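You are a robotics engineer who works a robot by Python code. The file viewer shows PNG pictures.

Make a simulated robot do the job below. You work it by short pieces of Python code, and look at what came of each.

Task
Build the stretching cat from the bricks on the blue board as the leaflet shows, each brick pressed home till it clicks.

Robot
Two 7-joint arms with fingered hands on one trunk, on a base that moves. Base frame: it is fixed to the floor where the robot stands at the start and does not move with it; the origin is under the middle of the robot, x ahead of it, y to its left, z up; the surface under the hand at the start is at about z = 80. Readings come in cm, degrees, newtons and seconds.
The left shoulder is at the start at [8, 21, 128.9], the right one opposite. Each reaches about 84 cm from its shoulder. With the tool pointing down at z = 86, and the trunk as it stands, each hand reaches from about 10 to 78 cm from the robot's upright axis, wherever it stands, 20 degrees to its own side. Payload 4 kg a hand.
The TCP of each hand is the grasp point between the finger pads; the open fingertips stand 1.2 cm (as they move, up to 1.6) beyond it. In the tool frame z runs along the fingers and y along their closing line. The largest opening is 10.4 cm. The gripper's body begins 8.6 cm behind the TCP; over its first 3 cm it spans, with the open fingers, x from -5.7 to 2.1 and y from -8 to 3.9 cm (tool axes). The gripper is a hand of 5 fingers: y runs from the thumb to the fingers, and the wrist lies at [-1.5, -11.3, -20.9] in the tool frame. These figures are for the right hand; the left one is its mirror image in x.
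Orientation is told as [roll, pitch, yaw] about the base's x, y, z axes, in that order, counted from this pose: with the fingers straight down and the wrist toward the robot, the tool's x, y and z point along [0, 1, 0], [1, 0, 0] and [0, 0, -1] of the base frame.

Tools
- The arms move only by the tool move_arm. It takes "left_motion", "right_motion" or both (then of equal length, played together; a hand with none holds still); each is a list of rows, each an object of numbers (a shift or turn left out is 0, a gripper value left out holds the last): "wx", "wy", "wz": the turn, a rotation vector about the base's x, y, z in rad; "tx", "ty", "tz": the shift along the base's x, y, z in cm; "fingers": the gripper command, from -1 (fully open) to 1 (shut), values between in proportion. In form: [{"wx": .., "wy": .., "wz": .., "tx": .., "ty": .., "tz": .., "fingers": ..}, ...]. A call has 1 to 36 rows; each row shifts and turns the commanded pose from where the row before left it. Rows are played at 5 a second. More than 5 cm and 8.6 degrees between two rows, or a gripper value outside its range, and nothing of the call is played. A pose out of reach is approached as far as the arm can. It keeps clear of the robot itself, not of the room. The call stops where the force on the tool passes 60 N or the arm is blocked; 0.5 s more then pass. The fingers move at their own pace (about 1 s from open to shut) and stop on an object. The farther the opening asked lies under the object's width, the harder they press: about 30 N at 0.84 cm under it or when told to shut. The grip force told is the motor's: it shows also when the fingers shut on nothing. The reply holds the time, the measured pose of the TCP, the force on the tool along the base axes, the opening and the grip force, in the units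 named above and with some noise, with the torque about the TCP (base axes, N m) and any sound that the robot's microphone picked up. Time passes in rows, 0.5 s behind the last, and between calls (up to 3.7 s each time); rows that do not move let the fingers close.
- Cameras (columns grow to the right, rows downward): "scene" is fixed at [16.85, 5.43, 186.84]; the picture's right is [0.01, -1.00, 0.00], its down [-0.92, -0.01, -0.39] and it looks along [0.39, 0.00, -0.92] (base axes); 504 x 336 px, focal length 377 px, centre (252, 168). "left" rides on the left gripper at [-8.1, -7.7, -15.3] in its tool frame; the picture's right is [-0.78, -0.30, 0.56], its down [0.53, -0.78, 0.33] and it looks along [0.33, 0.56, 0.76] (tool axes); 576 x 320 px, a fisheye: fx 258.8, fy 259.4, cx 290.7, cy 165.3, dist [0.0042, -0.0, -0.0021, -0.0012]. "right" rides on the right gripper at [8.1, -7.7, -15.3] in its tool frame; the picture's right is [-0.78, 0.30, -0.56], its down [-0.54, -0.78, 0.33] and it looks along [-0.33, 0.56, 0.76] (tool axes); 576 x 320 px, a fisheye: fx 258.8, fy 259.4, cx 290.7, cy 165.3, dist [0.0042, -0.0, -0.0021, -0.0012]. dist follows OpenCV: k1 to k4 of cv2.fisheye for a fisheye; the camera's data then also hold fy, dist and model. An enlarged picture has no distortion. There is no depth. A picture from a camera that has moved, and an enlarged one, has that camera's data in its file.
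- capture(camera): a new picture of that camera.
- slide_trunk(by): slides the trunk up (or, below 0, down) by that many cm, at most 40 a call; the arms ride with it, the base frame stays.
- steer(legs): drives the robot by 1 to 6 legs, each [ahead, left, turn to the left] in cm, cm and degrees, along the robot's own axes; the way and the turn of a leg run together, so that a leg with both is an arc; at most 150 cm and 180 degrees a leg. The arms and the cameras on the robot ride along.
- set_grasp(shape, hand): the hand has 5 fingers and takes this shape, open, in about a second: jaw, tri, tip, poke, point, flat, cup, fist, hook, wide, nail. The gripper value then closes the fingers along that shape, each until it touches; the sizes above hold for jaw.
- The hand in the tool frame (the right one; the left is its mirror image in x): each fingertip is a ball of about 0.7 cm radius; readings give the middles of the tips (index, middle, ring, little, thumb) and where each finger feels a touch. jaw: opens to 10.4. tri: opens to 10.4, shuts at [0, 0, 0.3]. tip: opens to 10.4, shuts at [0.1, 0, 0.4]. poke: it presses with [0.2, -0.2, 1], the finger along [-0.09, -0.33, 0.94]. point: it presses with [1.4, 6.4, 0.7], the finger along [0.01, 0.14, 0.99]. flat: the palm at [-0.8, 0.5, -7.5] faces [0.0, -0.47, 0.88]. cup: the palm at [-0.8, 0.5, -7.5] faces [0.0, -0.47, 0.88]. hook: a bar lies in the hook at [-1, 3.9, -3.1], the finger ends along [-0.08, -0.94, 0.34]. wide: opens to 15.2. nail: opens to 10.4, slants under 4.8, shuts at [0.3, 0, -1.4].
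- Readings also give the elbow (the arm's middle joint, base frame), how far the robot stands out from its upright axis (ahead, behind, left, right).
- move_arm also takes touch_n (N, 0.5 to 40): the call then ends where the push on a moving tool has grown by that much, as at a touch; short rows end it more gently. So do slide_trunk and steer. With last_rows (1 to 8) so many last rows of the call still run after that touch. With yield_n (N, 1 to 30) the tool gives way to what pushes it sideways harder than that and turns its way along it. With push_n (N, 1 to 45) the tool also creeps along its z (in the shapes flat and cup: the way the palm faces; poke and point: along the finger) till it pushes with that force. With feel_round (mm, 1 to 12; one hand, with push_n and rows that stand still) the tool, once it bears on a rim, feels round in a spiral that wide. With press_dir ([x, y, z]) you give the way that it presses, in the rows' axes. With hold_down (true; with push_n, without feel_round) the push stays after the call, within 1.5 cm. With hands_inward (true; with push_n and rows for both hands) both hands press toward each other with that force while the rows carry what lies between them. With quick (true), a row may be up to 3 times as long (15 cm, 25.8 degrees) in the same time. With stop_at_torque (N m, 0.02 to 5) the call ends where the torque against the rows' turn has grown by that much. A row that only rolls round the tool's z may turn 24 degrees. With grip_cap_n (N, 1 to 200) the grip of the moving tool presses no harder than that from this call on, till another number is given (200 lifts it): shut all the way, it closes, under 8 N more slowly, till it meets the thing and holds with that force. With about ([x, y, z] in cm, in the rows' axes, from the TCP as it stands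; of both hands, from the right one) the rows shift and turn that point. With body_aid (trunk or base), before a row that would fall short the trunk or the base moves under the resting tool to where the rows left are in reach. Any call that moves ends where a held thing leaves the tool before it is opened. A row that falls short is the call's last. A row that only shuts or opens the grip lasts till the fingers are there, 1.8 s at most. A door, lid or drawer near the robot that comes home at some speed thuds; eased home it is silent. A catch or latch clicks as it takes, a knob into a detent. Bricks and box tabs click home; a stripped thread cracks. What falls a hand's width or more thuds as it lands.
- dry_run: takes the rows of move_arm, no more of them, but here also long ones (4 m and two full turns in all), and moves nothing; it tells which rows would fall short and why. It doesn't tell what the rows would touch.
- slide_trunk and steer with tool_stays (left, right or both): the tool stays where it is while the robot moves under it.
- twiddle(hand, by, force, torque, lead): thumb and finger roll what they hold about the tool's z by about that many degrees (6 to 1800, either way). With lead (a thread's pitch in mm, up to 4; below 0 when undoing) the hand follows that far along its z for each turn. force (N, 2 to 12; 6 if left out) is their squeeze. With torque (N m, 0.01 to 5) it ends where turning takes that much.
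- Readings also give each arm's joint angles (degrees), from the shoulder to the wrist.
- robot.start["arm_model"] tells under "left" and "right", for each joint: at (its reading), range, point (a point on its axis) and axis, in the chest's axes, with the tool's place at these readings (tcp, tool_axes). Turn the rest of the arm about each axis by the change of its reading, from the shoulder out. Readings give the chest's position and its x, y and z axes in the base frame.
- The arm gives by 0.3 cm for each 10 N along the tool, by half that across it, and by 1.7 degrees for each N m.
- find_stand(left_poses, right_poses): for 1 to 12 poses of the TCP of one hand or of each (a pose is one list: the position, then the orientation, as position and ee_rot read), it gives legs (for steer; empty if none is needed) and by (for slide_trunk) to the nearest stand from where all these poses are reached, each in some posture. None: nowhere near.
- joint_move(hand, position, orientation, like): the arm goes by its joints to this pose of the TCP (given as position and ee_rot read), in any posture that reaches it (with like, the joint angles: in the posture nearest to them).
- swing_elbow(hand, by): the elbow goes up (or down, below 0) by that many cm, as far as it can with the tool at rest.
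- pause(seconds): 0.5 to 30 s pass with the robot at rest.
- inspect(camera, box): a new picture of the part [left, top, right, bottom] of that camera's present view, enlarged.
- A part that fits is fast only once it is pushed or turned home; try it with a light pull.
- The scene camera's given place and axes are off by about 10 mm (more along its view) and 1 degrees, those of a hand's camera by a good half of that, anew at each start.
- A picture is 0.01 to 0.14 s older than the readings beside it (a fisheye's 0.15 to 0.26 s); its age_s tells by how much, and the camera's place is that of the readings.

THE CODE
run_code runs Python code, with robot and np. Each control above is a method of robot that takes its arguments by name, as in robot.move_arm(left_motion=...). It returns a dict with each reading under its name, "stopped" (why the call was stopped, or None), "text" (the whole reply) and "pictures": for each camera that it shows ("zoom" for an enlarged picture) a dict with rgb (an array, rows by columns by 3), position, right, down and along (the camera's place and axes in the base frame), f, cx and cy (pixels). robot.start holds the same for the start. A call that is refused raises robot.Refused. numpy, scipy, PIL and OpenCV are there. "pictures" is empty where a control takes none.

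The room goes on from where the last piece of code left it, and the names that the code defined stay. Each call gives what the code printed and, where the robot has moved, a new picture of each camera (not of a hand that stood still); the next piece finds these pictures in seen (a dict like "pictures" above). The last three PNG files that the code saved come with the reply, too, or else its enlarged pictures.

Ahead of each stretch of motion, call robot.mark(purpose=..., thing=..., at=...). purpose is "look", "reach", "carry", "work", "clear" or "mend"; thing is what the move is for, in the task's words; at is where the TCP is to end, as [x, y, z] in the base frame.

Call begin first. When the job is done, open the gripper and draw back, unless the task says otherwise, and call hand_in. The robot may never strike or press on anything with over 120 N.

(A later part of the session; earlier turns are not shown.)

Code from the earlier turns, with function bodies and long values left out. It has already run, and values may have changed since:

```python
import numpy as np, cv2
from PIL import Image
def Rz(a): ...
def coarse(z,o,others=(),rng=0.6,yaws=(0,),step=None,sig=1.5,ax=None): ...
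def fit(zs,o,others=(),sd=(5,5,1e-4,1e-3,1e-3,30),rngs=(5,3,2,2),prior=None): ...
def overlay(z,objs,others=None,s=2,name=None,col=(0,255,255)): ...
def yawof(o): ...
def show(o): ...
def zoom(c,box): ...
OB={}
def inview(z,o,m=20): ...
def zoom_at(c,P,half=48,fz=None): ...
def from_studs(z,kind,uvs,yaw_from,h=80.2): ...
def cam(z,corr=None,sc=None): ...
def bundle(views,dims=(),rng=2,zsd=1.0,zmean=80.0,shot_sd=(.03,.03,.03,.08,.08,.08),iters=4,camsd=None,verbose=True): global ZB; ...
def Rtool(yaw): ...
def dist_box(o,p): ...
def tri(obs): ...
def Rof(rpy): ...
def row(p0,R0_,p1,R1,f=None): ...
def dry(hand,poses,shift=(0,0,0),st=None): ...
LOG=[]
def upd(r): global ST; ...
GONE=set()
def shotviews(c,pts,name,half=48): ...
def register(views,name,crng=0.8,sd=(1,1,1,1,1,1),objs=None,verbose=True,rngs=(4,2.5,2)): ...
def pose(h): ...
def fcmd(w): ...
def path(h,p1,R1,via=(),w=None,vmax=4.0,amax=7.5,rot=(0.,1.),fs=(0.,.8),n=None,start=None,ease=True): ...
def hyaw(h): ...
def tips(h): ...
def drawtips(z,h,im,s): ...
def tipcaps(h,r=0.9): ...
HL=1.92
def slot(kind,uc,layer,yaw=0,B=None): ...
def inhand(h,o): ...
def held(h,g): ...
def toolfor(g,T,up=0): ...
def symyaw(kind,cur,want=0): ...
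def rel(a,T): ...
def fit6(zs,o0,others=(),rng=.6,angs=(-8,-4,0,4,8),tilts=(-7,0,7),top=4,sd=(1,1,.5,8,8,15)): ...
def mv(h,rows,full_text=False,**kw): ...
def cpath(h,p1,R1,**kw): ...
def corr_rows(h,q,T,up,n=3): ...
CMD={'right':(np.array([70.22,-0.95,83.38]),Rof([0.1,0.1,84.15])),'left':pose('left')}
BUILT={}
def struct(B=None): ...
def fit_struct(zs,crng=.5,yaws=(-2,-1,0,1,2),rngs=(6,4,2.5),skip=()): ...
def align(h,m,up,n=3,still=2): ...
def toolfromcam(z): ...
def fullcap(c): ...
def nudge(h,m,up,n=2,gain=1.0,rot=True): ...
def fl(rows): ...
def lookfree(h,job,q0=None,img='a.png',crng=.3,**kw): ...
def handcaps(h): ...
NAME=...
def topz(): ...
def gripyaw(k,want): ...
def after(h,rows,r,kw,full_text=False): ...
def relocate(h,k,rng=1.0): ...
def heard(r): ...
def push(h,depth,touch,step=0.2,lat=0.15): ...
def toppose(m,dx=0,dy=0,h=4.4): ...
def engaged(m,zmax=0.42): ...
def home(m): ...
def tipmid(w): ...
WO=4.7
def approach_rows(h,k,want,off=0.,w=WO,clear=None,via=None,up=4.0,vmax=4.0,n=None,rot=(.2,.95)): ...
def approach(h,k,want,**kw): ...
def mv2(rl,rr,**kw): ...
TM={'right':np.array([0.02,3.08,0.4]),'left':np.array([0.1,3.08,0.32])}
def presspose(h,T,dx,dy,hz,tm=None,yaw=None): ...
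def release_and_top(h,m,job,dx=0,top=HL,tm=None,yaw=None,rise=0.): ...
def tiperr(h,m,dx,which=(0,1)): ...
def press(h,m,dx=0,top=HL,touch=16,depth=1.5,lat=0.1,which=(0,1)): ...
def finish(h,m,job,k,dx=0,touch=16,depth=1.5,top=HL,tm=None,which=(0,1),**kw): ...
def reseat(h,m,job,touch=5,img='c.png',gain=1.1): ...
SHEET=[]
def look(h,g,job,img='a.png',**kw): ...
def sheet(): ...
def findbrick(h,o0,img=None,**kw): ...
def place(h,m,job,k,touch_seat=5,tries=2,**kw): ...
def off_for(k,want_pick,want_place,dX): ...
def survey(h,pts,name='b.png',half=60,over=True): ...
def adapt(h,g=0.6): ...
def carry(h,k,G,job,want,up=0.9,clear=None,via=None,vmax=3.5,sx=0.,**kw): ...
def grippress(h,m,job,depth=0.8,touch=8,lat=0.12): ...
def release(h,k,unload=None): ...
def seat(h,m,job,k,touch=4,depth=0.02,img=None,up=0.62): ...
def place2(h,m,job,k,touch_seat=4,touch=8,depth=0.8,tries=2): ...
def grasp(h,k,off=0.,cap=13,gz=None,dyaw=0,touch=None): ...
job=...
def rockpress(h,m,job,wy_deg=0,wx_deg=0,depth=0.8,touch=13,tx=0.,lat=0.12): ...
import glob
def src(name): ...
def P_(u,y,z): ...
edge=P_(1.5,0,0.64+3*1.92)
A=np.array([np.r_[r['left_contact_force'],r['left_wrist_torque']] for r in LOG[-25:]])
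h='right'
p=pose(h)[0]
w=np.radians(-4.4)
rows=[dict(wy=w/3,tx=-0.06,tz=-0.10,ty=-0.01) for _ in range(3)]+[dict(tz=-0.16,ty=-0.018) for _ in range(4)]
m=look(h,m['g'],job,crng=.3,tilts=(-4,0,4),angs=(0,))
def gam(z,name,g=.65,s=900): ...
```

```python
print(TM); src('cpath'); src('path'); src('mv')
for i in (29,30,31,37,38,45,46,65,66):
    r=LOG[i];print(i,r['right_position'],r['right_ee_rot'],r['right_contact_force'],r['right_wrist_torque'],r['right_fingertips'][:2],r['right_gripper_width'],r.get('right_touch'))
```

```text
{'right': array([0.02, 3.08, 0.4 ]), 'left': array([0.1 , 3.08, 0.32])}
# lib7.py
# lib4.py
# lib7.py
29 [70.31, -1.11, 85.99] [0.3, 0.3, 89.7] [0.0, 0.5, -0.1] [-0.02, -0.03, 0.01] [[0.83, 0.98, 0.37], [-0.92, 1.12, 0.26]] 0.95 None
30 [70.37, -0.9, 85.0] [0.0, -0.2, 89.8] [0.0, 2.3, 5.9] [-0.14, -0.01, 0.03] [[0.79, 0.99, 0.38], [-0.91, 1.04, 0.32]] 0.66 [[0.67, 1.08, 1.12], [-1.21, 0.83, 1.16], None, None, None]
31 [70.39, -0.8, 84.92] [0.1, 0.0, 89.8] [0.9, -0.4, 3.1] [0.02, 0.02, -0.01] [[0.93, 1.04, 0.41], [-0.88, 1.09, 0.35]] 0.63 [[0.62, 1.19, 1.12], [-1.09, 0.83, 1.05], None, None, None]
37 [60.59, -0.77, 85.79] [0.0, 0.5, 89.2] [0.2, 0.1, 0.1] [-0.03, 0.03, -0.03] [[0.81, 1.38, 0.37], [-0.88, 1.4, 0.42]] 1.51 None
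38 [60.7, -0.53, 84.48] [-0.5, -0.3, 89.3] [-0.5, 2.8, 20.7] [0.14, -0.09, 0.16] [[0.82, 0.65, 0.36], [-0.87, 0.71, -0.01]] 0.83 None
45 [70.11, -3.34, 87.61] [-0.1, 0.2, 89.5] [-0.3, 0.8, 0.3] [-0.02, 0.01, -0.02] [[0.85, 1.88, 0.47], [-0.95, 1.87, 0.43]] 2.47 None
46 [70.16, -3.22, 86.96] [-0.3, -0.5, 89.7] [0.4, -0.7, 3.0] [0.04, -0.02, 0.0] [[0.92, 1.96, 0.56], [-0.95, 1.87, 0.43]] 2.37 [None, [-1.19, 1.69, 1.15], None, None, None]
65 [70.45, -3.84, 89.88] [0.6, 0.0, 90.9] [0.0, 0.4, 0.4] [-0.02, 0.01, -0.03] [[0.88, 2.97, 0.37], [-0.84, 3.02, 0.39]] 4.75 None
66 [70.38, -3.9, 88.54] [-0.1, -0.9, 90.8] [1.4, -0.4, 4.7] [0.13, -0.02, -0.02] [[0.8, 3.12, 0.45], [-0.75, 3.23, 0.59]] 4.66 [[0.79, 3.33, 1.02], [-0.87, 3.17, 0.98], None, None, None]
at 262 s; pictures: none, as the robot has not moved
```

```python
def release_and_top(h,m,job,dx=0,top=HL,tm=None,yaw=None,rise=0.):
    p0,R0_=CMD[h];u=float(np.clip(pose(h)[0][2]-p0[2]-0.12,0,.6));p0=p0+[0,0,u];T=m['T'];hz=top+0.45+0.72+max(m['d'][2],0)+0.6
    pb,Rb=presspose(h,T,dx,0,hz,tm,yaw);za=pb[2]+0.7+rise
    rows=[{'fingers':fcmd(WO),'tz':u}]+path(h,pb,Rb,via=[np.r_[p0[:2],za],np.r_[pb[:2],za]],n=6,rot=(.35,.9),start=(p0,R0_))+[{}]
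    return mv(h,rows)
robot.mark(purpose='work',thing='orange 2x2 brick',at=presspose(h,m['T'],-0.15,0,HL+0.45+0.62)[0].tolist())
r=release_and_top(h,m,job,dx=-0.15)
m=lookfree(h,job,q0=m['q'],tilts=(-4,0,4),angs=(0,),img='b.png')
```

```text
right t 264.1 p [71.7, -3.97, 93.2] err [ 0.03  0.04 -0.06] [ 0.  -0.2  0.2] rot [-0.2, 0.0, 90.8] F [0.6, -0.2, 0.1] T [-0.04, -0.01, 0.02] w 4.74 g 0.1
     tips [0.84, 3.16, 0.44] [-0.93, 3.12, 0.44] [0.0, -3.12, 0.21]
register r82 [-0.088 -0.042 -0.006 -0.091  0.206 -0.055] mad 0.39 n 1445 inl 0.8
plate [65.257 -1.021] 0.08 | HELD rel [0.028 0.013 0.03 ] [-0.111 -2.548 -0.211] {'inl': 0.87, 'n': 133, 'mad': 0.23} in tool [-0.118  2.807  4.049]
   tips on brick [[-0.96, 0.36, 3.63], [0.81, 0.34, 3.65], [-0.04, -5.91, 3.88]]
at 264 s; pictures: scene, right, a.png
```

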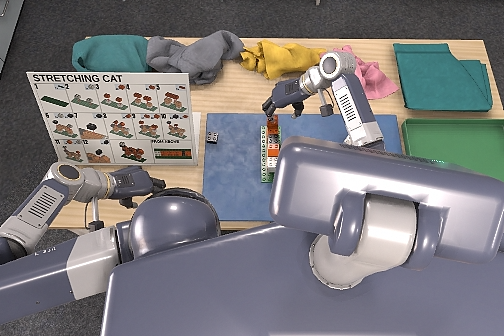

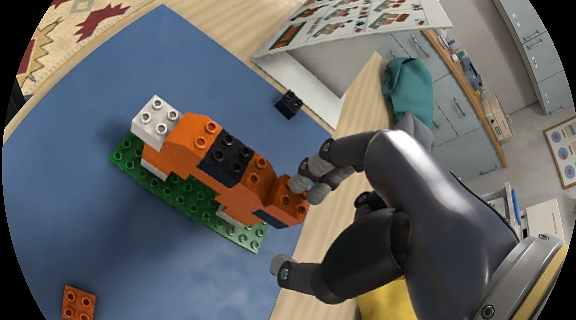

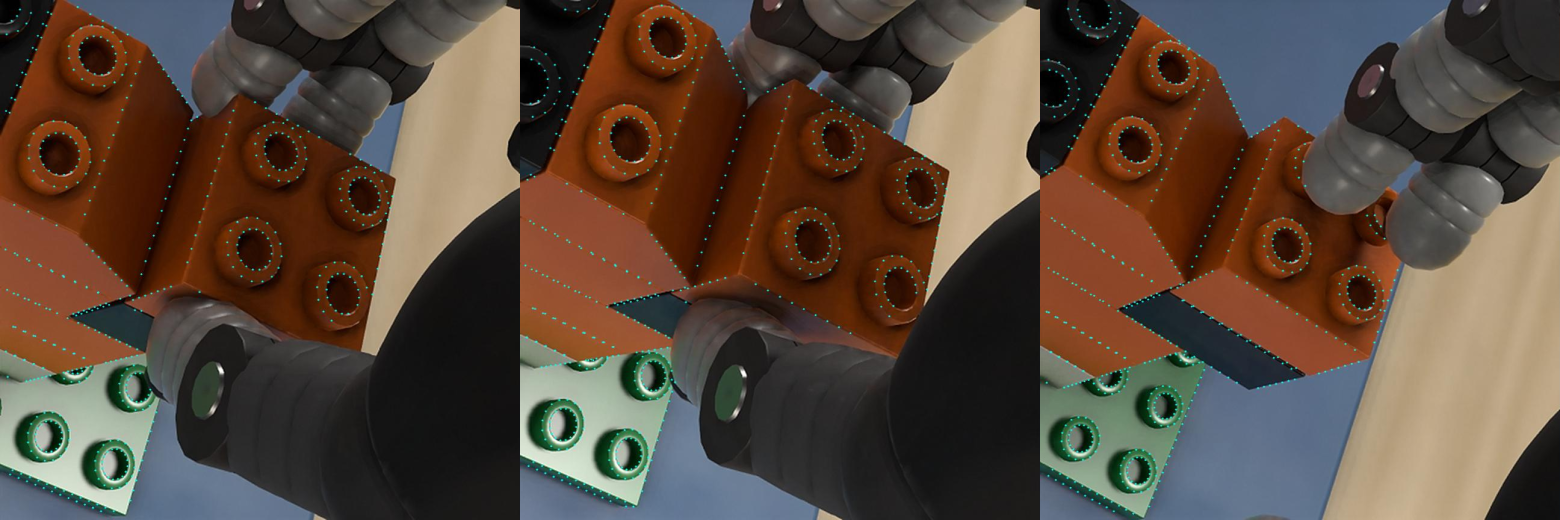

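```python
def medge(r,h,u=1.5,lay=3):
    F=np.array(r.get(h+'_mean force') or r[h+'_contact_force']);T=np.array(r[h+'_wrist_torque']);p=np.array(r[h+'_position'])
    M=-(T*100+np.cross(p-P_(u,0,0.64+lay*1.92),F));print('   on the work: F',(-F).round(1),'M about edge',M.round(1));return -F,M
e=tiperr(h,m,-0.2);gap=e[2]-(HL+0.45+0.63+0.05);print(e,gap)
c=-np.r_[e[:2],0]*0.9
rows=[dict(tx=c[0],ty=c[1],tz=-gap*.4,wy=np.radians(-2)),dict(tz=-gap*.6)]+[dict(tz=-0.2,tx=-0.02,ty=-0.02)]*3+[{},{},{}]
r=mv(h,fl(rows),touch_n=16);medge(r,h)
m=lookfree(h,job,q0=m['q'],tilts=(-2,0,2),angs=(0,),img='b.png')
```

```text
[0.137 0.351 3.638] 0.5884626471886953
  right t 265.9 p [71.47, -4.12, 92.45] err [-0.01  0.26  0.38] [ 0.3 -0.2  0.2] rot [-2.2, -0.3, 90.8] F [-0.4, 0.2, 6.7] T [0.17, -0.03, 0.03] w 4.75 g 0.1
     tips [0.8, 3.07, 0.45] [-0.9, 3.02, 0.4] [0.0, -3.12, 0.21]
    | right_mean force: [-0.14, 0.66, 6.42]
    | right_touch: [[0.64, 2.96, 0.95], [-1.05, 3.02, 0.85], -, -, -]
   on the work: F [ 0.1 -0.7 -6.4] M about edge [ 6.4  2.5 -2.4]
register r83 [-0.045 -0.06   0.087 -0.169  0.075 -0.019] mad 0.37 n 1424 inl 0.81
plate [65.458 -1.109] -0.01 | HELD rel [0.029 0.01  0.036] [-0.098 -2.562 -0.159] {'inl': 0.75, 'n': 92, 'mad': 0.23} in tool [-0.212  3.004  3.2  ]
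   tips on brick [[-1.1, 0.05, 2.74], [0.6, 0.02, 2.86], [-0.22, -6.13, 2.99]]
at 266 s; pictures: scene, right, a.png
```

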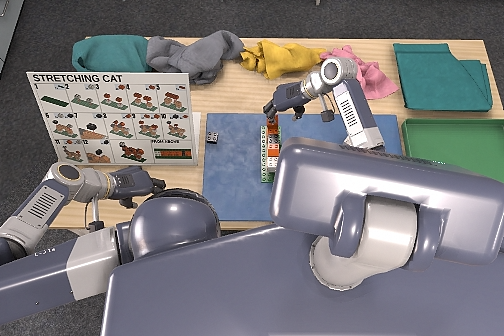

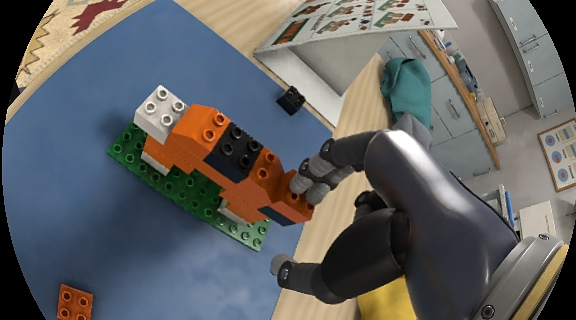

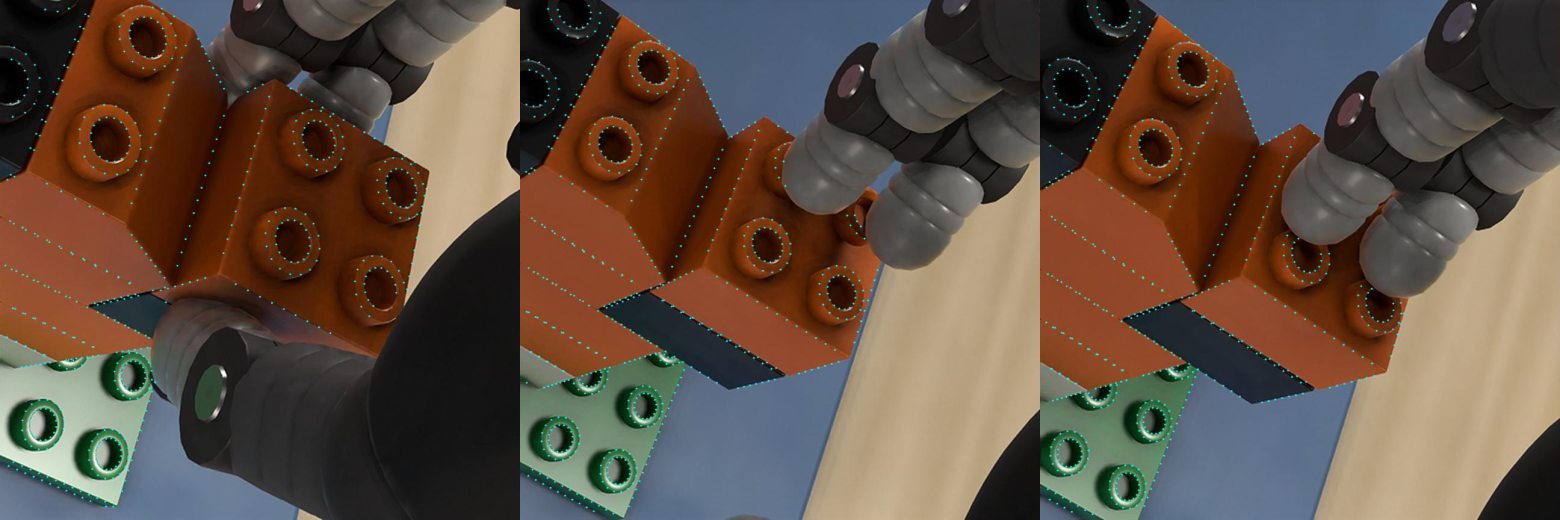

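```python
r=mv(h,fl([dict(tz=-0.2,tx=-0.018,ty=-0.015)]*6),touch_n=15);medge(r,h)
m=lookfree(h,job,q0=slot(*job),tilts=(-2,0,2),angs=(0,),img='b.png')
fullcap('left');gam(zoom_at('left',P_(1.6,1.6,8.3),20),'b.png');gam(zoom_at('right',P_(2,-1.6,8.0),30),'c.png')
```

```text
right t 267.9 p [71.71, -4.13, 92.36] err [0.21 0.24 0.09] [ 1.9 -0.9  0. ] rot [-2.9, -1.9, 90.6] F [0.4, -1.4, 4.4] T [0.08, 0.01, 0.0] w 4.71 g 0.1
     tips [0.92, 3.11, 0.39] [-0.92, 3.0, 0.4] [0.0, -3.12, 0.21]
    | right_touch: [[0.74, 3.13, 0.94], [-0.92, 3.41, 1.05], -, -, -]
    | heard: click
    | stopped in row 6 (right hand): the force on the tool changed by as much as was asked; the commanded pose now lies on the row's line, as far along as the tool got
   on the work: F [-0.4  1.4 -4.4] M about edge [-2.  -3.7 -1.4]
register r84 [-0.053  0.056  0.039  0.091  0.116  0.127] mad 0.37 n 1363 inl 0.81
plate [65.3   -1.209] 0.06 | HELD rel [ 0.093  0.083 -0.094] [ 0.3    0.988 -0.134] {'inl': 0.72, 'n': 92, 'mad': 0.24} in tool [-0.002  2.987  3.318]
   tips on brick [[-0.97, 0.09, 2.79], [0.87, -0.0, 2.86], [-0.0, -6.13, 2.79]]
at 268 s; pictures: scene, a.png, b.png, c.png
```

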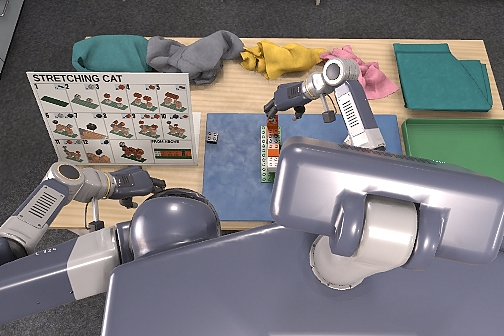

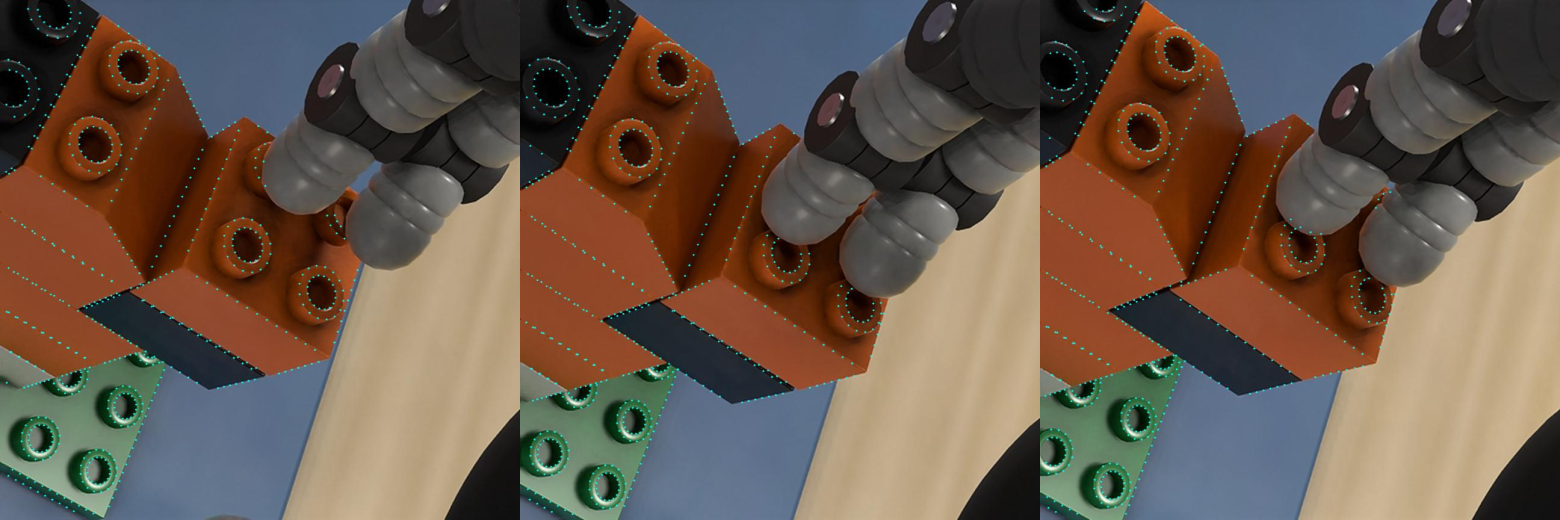

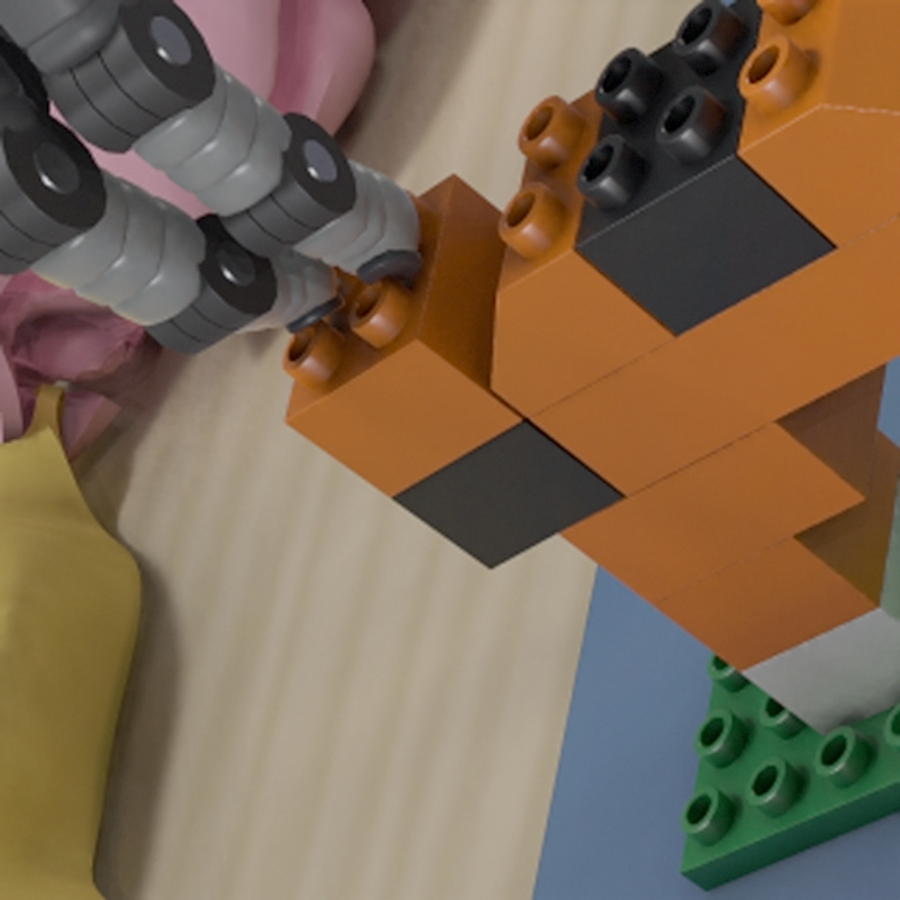

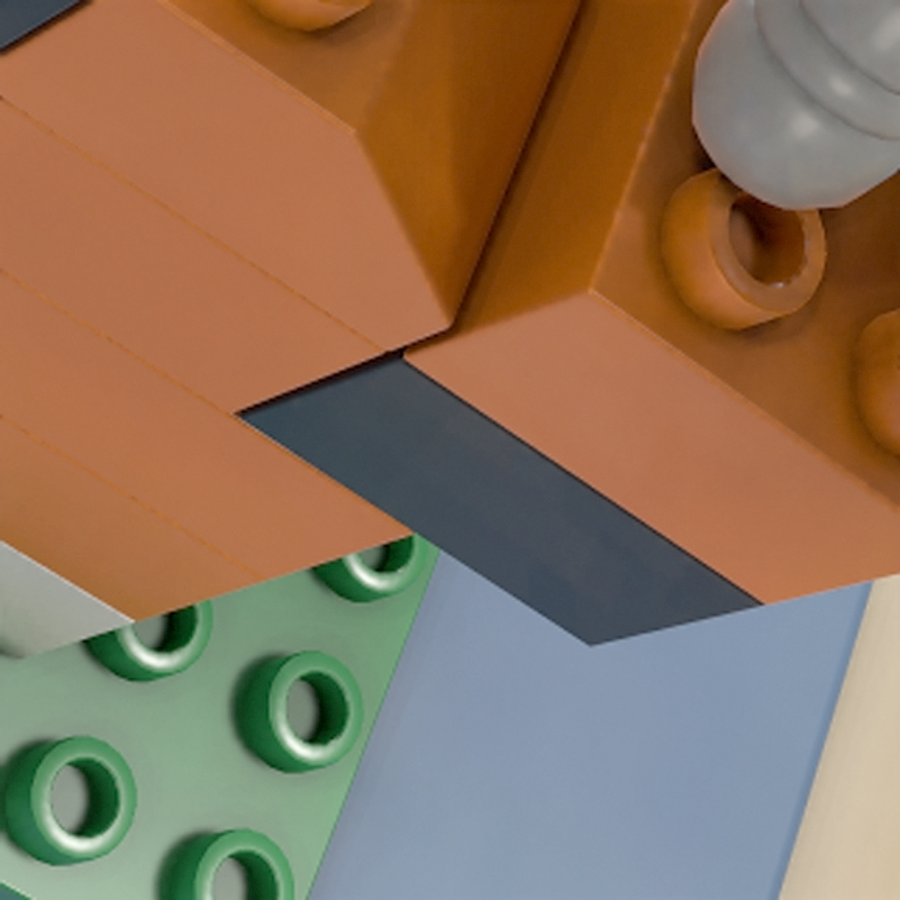

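```python
BUILT['O3']=job
B2=survey('right',[P_(2,-1.6,8.3),P_(4,-1.6,5),P_(7,-1.6,8)],name='a.png',half=44)
gam(zoom_at('left',P_(2.4,1.6,8.0),12),'b.png');gam(zoom_at('right',P_(2.5,-1.6,7.8),14),'c.png')
```

```text
register r85 [-0.054  0.047  0.014  0.074  0.127  0.124] mad 0.4 n 2025 inl 0.75
W1 [-0.02 -0.02  0.05] [-0.5  0.3 -0. ] {'inl': 0.93, 'n': 69, 'mad': 0.15}
W4 [ 0.01 -0.01  0.01] [-0.6  0.2 -0.1] {'inl': 1.0, 'n': 30, 'mad': 0.12}
O2 [-0.01 -0.02  0.03] [-0.6  0.3  0.1] {'inl': 0.69, 'n': 51, 'mad': 0.14}
O1 [ 0.01  0.02 -0.  ] [ 0.6  0.1 -0.2] {'inl': 0.95, 'n': 22, 'mad': 0.1}
T1 [ 0.02  0.01 -0.  ] [ 0.4 -0.  -0.6] {'inl': 0.96, 'n': 55, 'mad': 0.17}
T2 [-0.04 -0.05  0.11] [-0.5  0.4  0.3] {'inl': 0.67, 'n': 83, 'mad': 0.21}
L [-0.   -0.01  0.02] [-0.5  0.1  0.1] {'inl': 0.73, 'n': 143, 'mad': 0.18}
W2 [ 0.01 -0.02  0.03] [0.1 0.1 0. ] {'inl': 1.0, 'n': 66, 'mad': 0.21}
K3 [-0.  0. -0.] [-0.4  1.4  0.2] {'inl': 1.0, 'n': 53, 'mad': 0.06}
K2 [-0.01 -0.03  0.08] [ 0.6 -0.2 -0. ] {'inl': 0.91, 'n': 171, 'mad': 0.21}
S2 [ 0.02  0.02 -0.01] [-0.4  0.2 -0.4] {'inl': 0.43, 'n': 69, 'mad': 0.29}
S1 [0.   0.03 0.03] [ 0.1  0.1 -0.1] {'inl': 0.9, 'n': 130, 'mad': 0.2}
O3 [-0.   -0.02  0.04] [0.1 1.4 0.2] {'inl': 0.73, 'n': 102, 'mad': 0.26}
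at 268 s; pictures: a.png, b.png, c.png
```

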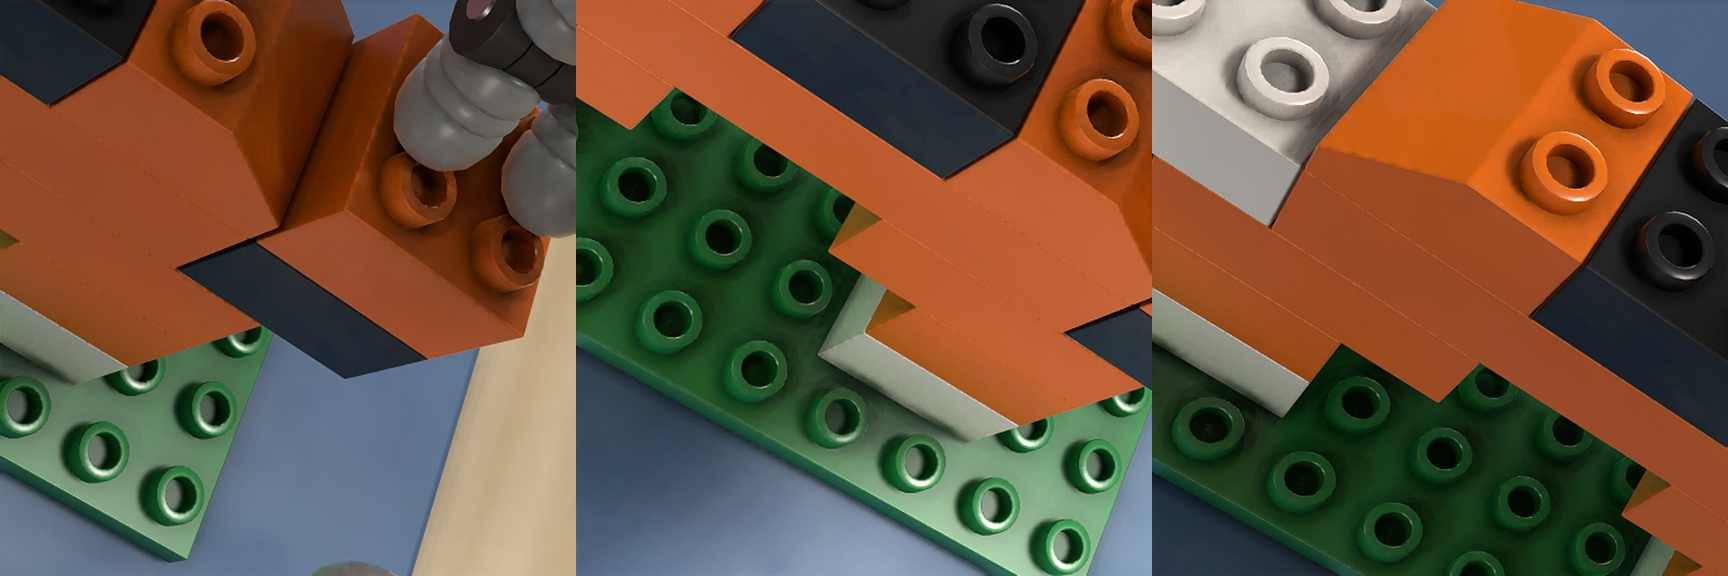

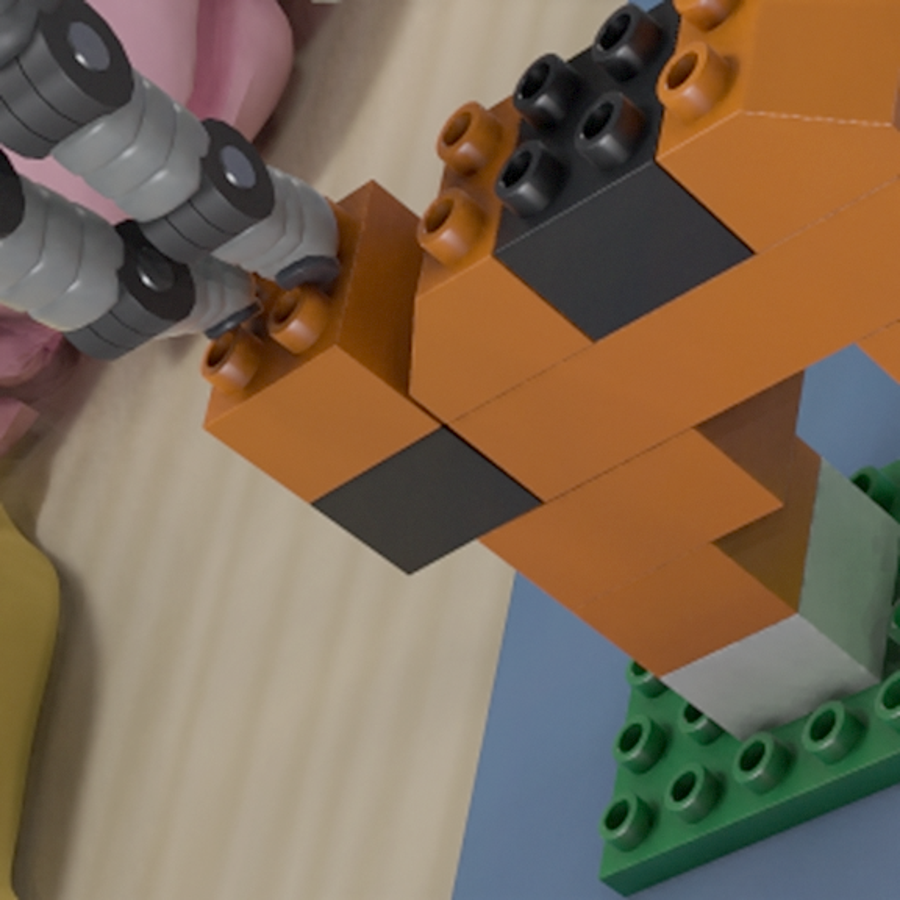

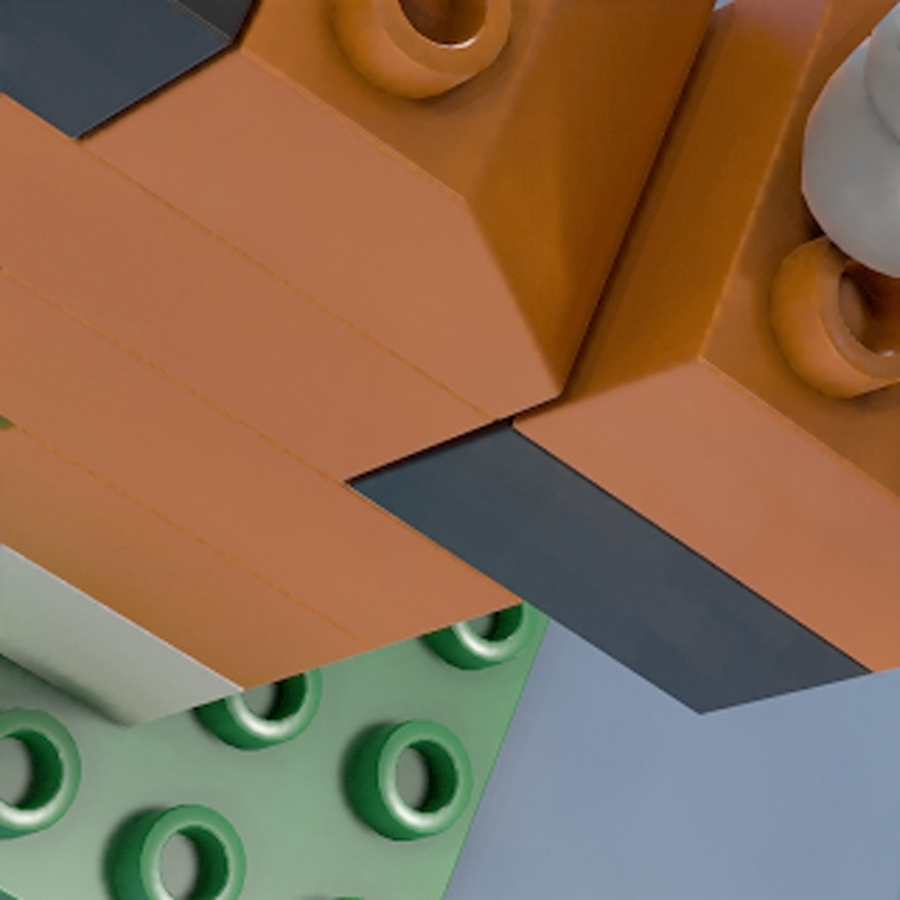

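```python
robot.mark(purpose='mend',thing='black 2x2 brick of the tail',at=(pose(h)[0]+[-.15,0,-.05]).tolist())
r=mv(h,fl([dict(tz=-0.14,tx=-0.1,ty=-0.04)]*3+[{},{},{}]));medge(r,h)
B2=survey('right',[P_(2,-1.6,8.3),P_(4,-1.6,5)],name='a.png',half=44);print(show(B2))
gam(zoom_at('right',P_(2.5,-1.6,7.8),14),'c.png')
```

```text
right t 269.1 p [71.46, -4.11, 92.34] err [0.26 0.38 0.49] [ 2.1 -1.  -0.1] rot [-3.0, -2.1, 90.5] F [1.0, -0.7, 10.7] T [0.3, 0.03, -0.01] w 4.65 g 0.0
     tips [0.83, 2.99, 0.45] [-0.77, 3.12, 0.29] [0.0, -3.12, 0.21]
    | right_mean force: [1.21, -1.18, 10.38]
    | right_touch: [[0.67, 3.16, 1.01], [-0.98, 3.11, 0.88], -, -, -]
   on the work: F [ -1.2   1.2 -10.4] M about edge [ -5.9 -11.8  -2.8]
register r86 [-0.126 -0.102 -0.    -0.208  0.252 -0.095] mad 0.46 n 1319 inl 0.76
W1 [-0.02 -0.02  0.05] [-0.4  0.3 -0. ] {'inl': 0.93, 'n': 69, 'mad': 0.13}
O2 [-0.   -0.01  0.  ] [-0.5  0.1  0. ] {'inl': 0.72, 'n': 55, 'mad': 0.14}
T1 [ 0.02  0.01 -0.  ] [ 0.3  0.  -0.3] {'inl': 0.75, 'n': 12, 'mad': 0.13}
T2 [-0.03 -0.03  0.07] [-0.3  0.2  0.2] {'inl': 0.57, 'n': 61, 'mad': 0.15}
L [-0.   -0.02  0.01] [-0.4  0.4  0.2] {'inl': 0.69, 'n': 83, 'mad': 0.15}
K3 [ 0.01  0.02 -0.05] [-0.6  0.6  0.3] {'inl': 1.0, 'n': 53, 'mad': 0.09}
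K2 [-0.02 -0.06  0.08] [-0.7 -0.2 -0.1] {'inl': 0.8, 'n': 81, 'mad': 0.27}
S2 [ 0.02  0.   -0.02] [-0.6 -0.2 -0.5] {'inl': 0.57, 'n': 80, 'mad': 0.28}
base t=[65.375 -1.086 80.763] rpy=[-0.    0.    0.02]
at 269 s; pictures: scene, a.png, c.png
```

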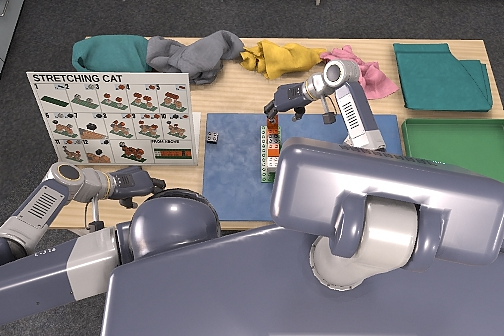

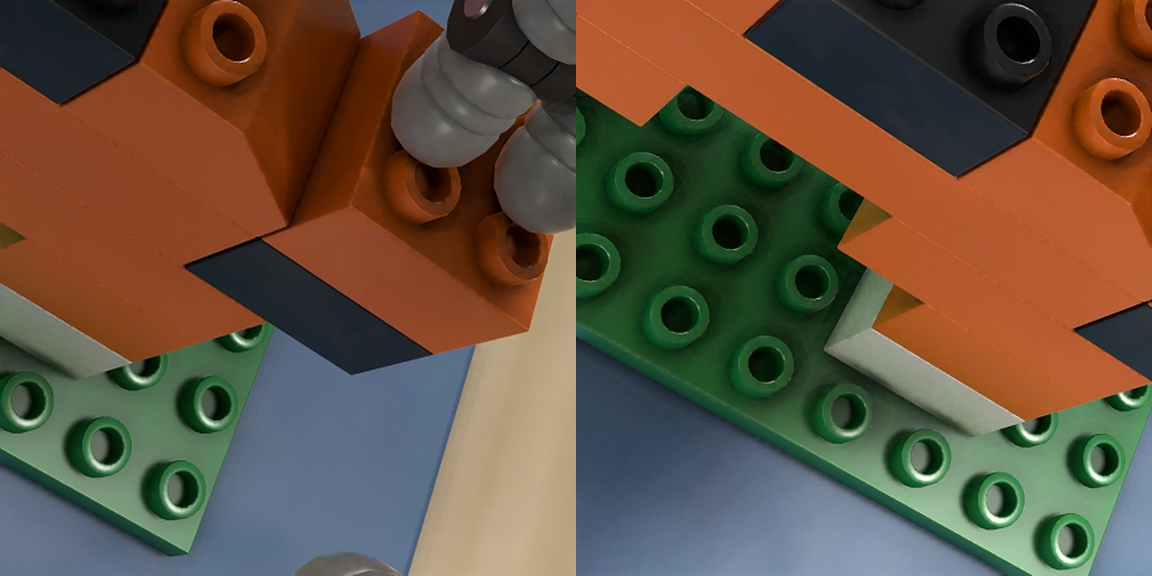

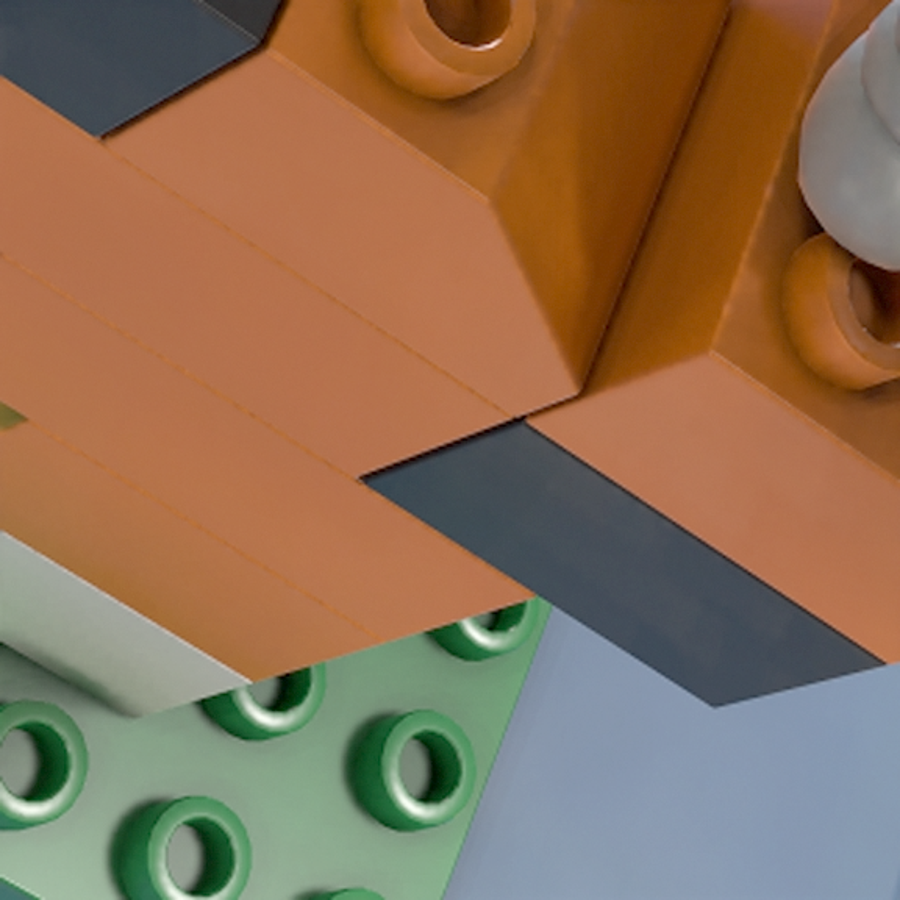

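```python
OB['B']=B2
for k in OB:
    if k not in GONE and k!='B': print(k,show(OB[k]))
k='T3';job=('23',10,4,0)
off=off_for(k,-41,90,0.85);print(off,gripyaw(k,-41))
adapt(h,0.0)
print(CMD[h])
rows,g=approach_rows(h,k,-41,off=off,rot=(.12,.95));print(len(rows),g)
d=robot.dry_run(right_motion=rows);print(d['text'])
```

```text
W3 22 t=[ 69.151 -25.782  80.763] rpy=[  0.     0.   -37.17]
K1 22 t=[70.457 17.439 80.763] rpy=[ 0.    0.   -7.47]
PL pl t=[ 60.491 -18.204  80.763] rpy=[ 0.    0.   15.19]
E 12 t=[ 73.337 -31.893  80.763] rpy=[  0.     0.   -21.12]
S3 sl t=[ 50.6   -31.093  80.763] rpy=[  0.    0.  156.1]
T3 23 t=[ 50.005 -37.332  80.763] rpy=[   0.      0.   -131.13]
0.85 -41.12612096854522
(array([71.202, -4.49 , 91.847]), array([[-0.999, -0.009,  0.049],
       [-0.007,  0.999,  0.031],
       [-0.05 ,  0.031, -0.998]]))
30 [ 49.445 -37.972  82.563]
every row is in reach
right fingertips at the last pose, as now bent (base frame): [[52.3, -39.2, 86.1], [51.4, -40.4, 86.0], [47.4, -39.3, 92.0], [46.5, -40.1, 92.7], [47.2, -35.8, 86.3]]
at 269 s; pictures: scene
```

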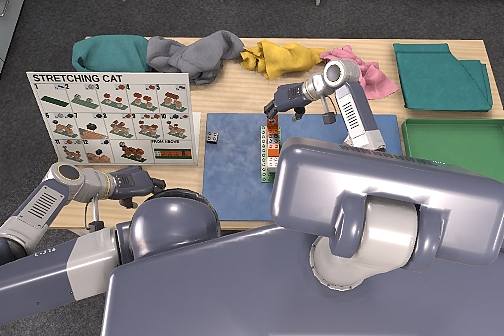

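```python
SHEET.clear()
ok=approach(h,k,-41,off=off,rot=(.12,.95));print(ok,show(OB[k]))
```

```text
right t 275.2 p [49.53, -37.66, 86.6] err [0.08 0.31 0.04] [0.2 0.1 0. ] rot [0.1, 0.2, -41.1] F [-0.1, 0.7, -0.2] T [-0.02, -0.01, 0.0] w 4.75 g 0.0
     tips [0.9, 3.09, 0.37] [-0.94, 3.09, 0.42] [0.0, -3.12, 0.21]
found 23 t=[ 50.107 -37.356  80.763] rpy=[   0.     -0.   -131.18] 0.72 {'inl': 0.97, 'n': 307, 'mad': 0.27}
moved by [ 0.1  -0.02  0.  ] -0.1
True 23 t=[ 50.035 -37.339  80.763] rpy=[   0.     -0.   -131.18]
at 275 s; pictures: scene, right, a.png
```

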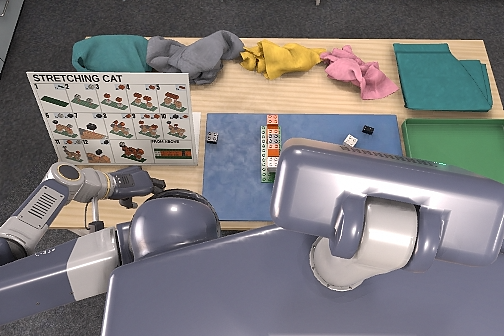

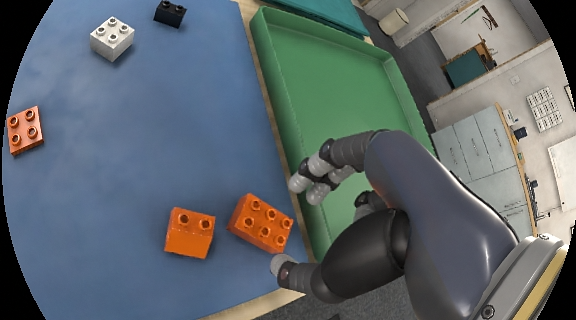

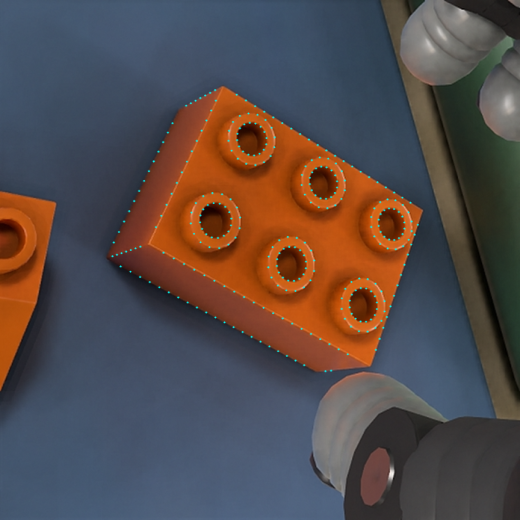

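```python
def carry(h,k,G,job,want,up=0.9,clear=None,via=None,vmax=3.5,sx=0.,rot=(.15,.8),dry=False,**kw):
    T=slot(*job);cur=yawof(held(h,G))+want-hyaw(h);T=dict(T,R=T['R']@Rz(symyaw(G['kind'],cur-yawof(T))))
    p1,R1=toolfor(G,T,up);p1=p1+OB['B']['R'][:,0]*sx;p0=CMD[h][0];zc=clear or p1[2]+2.2
    if via is None: via=[np.r_[p0[:2],max(p0[2]+4.0,zc-3.0)],np.r_[(p0[:2]+p1[:2])/2,zc+.6],np.r_[p1[:2],zc]]
    rows=cpath(h,p1,R1,via=via,rot=rot,vmax=vmax)
    d=robot.dry_run(**{h+'_motion':rows});print(len(rows),p1,d['text'][:300])
    if dry or not d['text'].startswith('every row is in reach'):return None
    robot.mark(purpose='carry',thing=NAME[k[0]],at=toolfor(G,T)[0].tolist())
    r=mv(h,rows+[{},{},{}])
    return look(h,G,job,crng=.5,tilts=(-4,0,4),angs=(-6,-3,0,3,6),**kw)
adapt(h,0.75)
G=grasp(h,k,off,cap=16,gz=1.8,touch=5)
if G: m=carry(h,k,G,job,90,sx=-0.3,rot=(.1,.9))
```

```text
right t 277.9 p [49.56, -38.12, 82.37] err [ 0.08 -0.14 -0.19] [0.2 0.1 0.3] rot [0.1, 0.2, -40.9] F [-0.1, -0.6, -0.7] T [0.02, -0.02, 0.01] w 4.75 g 0.1
     tips [0.9, 3.09, 0.37] [-0.94, 3.09, 0.42] [0.0, -3.12, 0.21]
  right t 279.6 p [49.56, -38.12, 82.36] err [ 0.08 -0.14 -0.2 ] [0.2 0.1 0.3] rot [0.1, 0.2, -40.9] F [-0.6, 0.1, -0.1] T [0.03, 0.0, -0.01] w 2.35 g 15.4
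     tips [0.88, 1.83, 0.4] [-0.81, 1.9, 0.41] [0.0, -2.29, 0.32]
    | right_mean force: [-0.22, -0.2, 0.17]
    | right_touch: [[0.79, 1.3, 0.41], [-0.84, 1.4, 0.44], -, -, [0.01, -1.89, 0.26]]
30 [58.725 -0.889 91.653] every row is in reach
right fingertips at the last pose, as now bent (base frame): [[57.9, 0.9, 91.1], [59.6, 1.0, 91.1], [61.2, -1.6, 97.6], [62.4, -1.7, 98.2], [58.8, -3.2, 91.2]]
  right t 286.9 p [58.73, -0.88, 91.53] err [ 0.    0.01 -0.12] [0.1 0.  0.1] rot [0.0, -0.1, 90.1] F [-0.3, -0.2, -0.1] T [-0.01, 0.03, 0.05] w 2.26 g 16.1
     tips [0.88, 1.83, 0.4] [-0.97, 1.9, 0.39] [0.0, -2.29, 0.32]
    | right_mean force: [-0.12, 0.03, -0.04]
    | right_touch: [[0.96, 1.35, 0.43], [-1.05, 1.38, 0.39], -, -, [0.01, -1.81, 0.32]]
register r87 [-0.034 -0.025  0.049 -0.083  0.039 -0.064] mad 0.4 n 978 inl 0.8
plate [65.444 -1.104] 0.05 | HELD rel [-0.356 -0.085  0.846] [-0.359 -0.676  0.544] {'inl': 0.92, 'n': 280, 'mad': 0.21} in tool [ 1.025 -0.327  1.481]
at 287 s; pictures: scene, right, a.png
```

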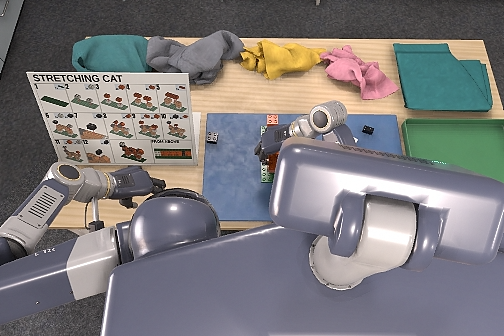

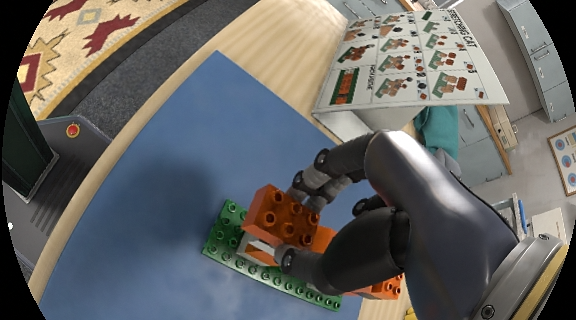

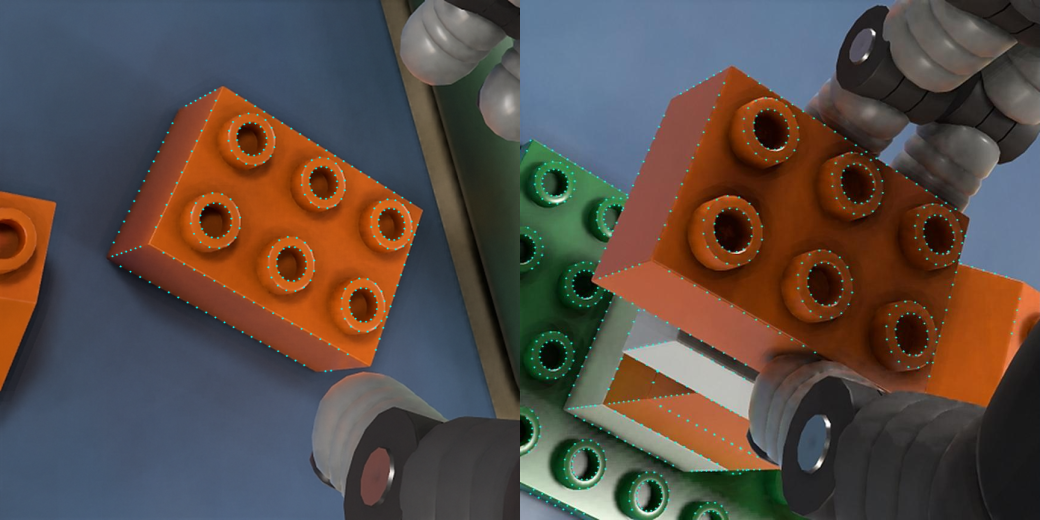

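```python
SHEET.clear();m=seat(h,m,job,k,touch=3.5);print(engaged(m),m['click'])
```

```text
right t 289.1 p [59.12, -0.91, 91.05] err [ 0.02 -0.09  0.  ] [-0.4  0.   0.2] rot [0.7, 0.0, 89.7] F [-0.2, -0.5, -0.3] T [-0.01, 0.01, -0.05] w 2.26 g 16.1
     tips [0.88, 1.83, 0.4] [-0.92, 1.78, 0.43] [0.0, -2.29, 0.32]
    | right_touch: [[0.87, 1.44, 0.44], [-1.01, 1.38, 0.36], -, -, [0.0, -1.79, 0.25]]
    | stopped in row 8 (right hand): the force on the tool changed by as much as was asked; the commanded pose now lies on the row's line, as far along as the tool got
register r88 [-0.049  0.031  0.004  0.058  0.094 -0.035] mad 0.41 n 945 inl 0.81
plate [65.28  -1.132] 0.3 | HELD rel [-0.011 -0.02   0.302] [-0.204 -0.37   0.023] {'inl': 0.89, 'n': 277, 'mad': 0.25} in tool [ 1.023 -0.323  1.495]
True []
at 289 s; pictures: scene, right, a.png
```

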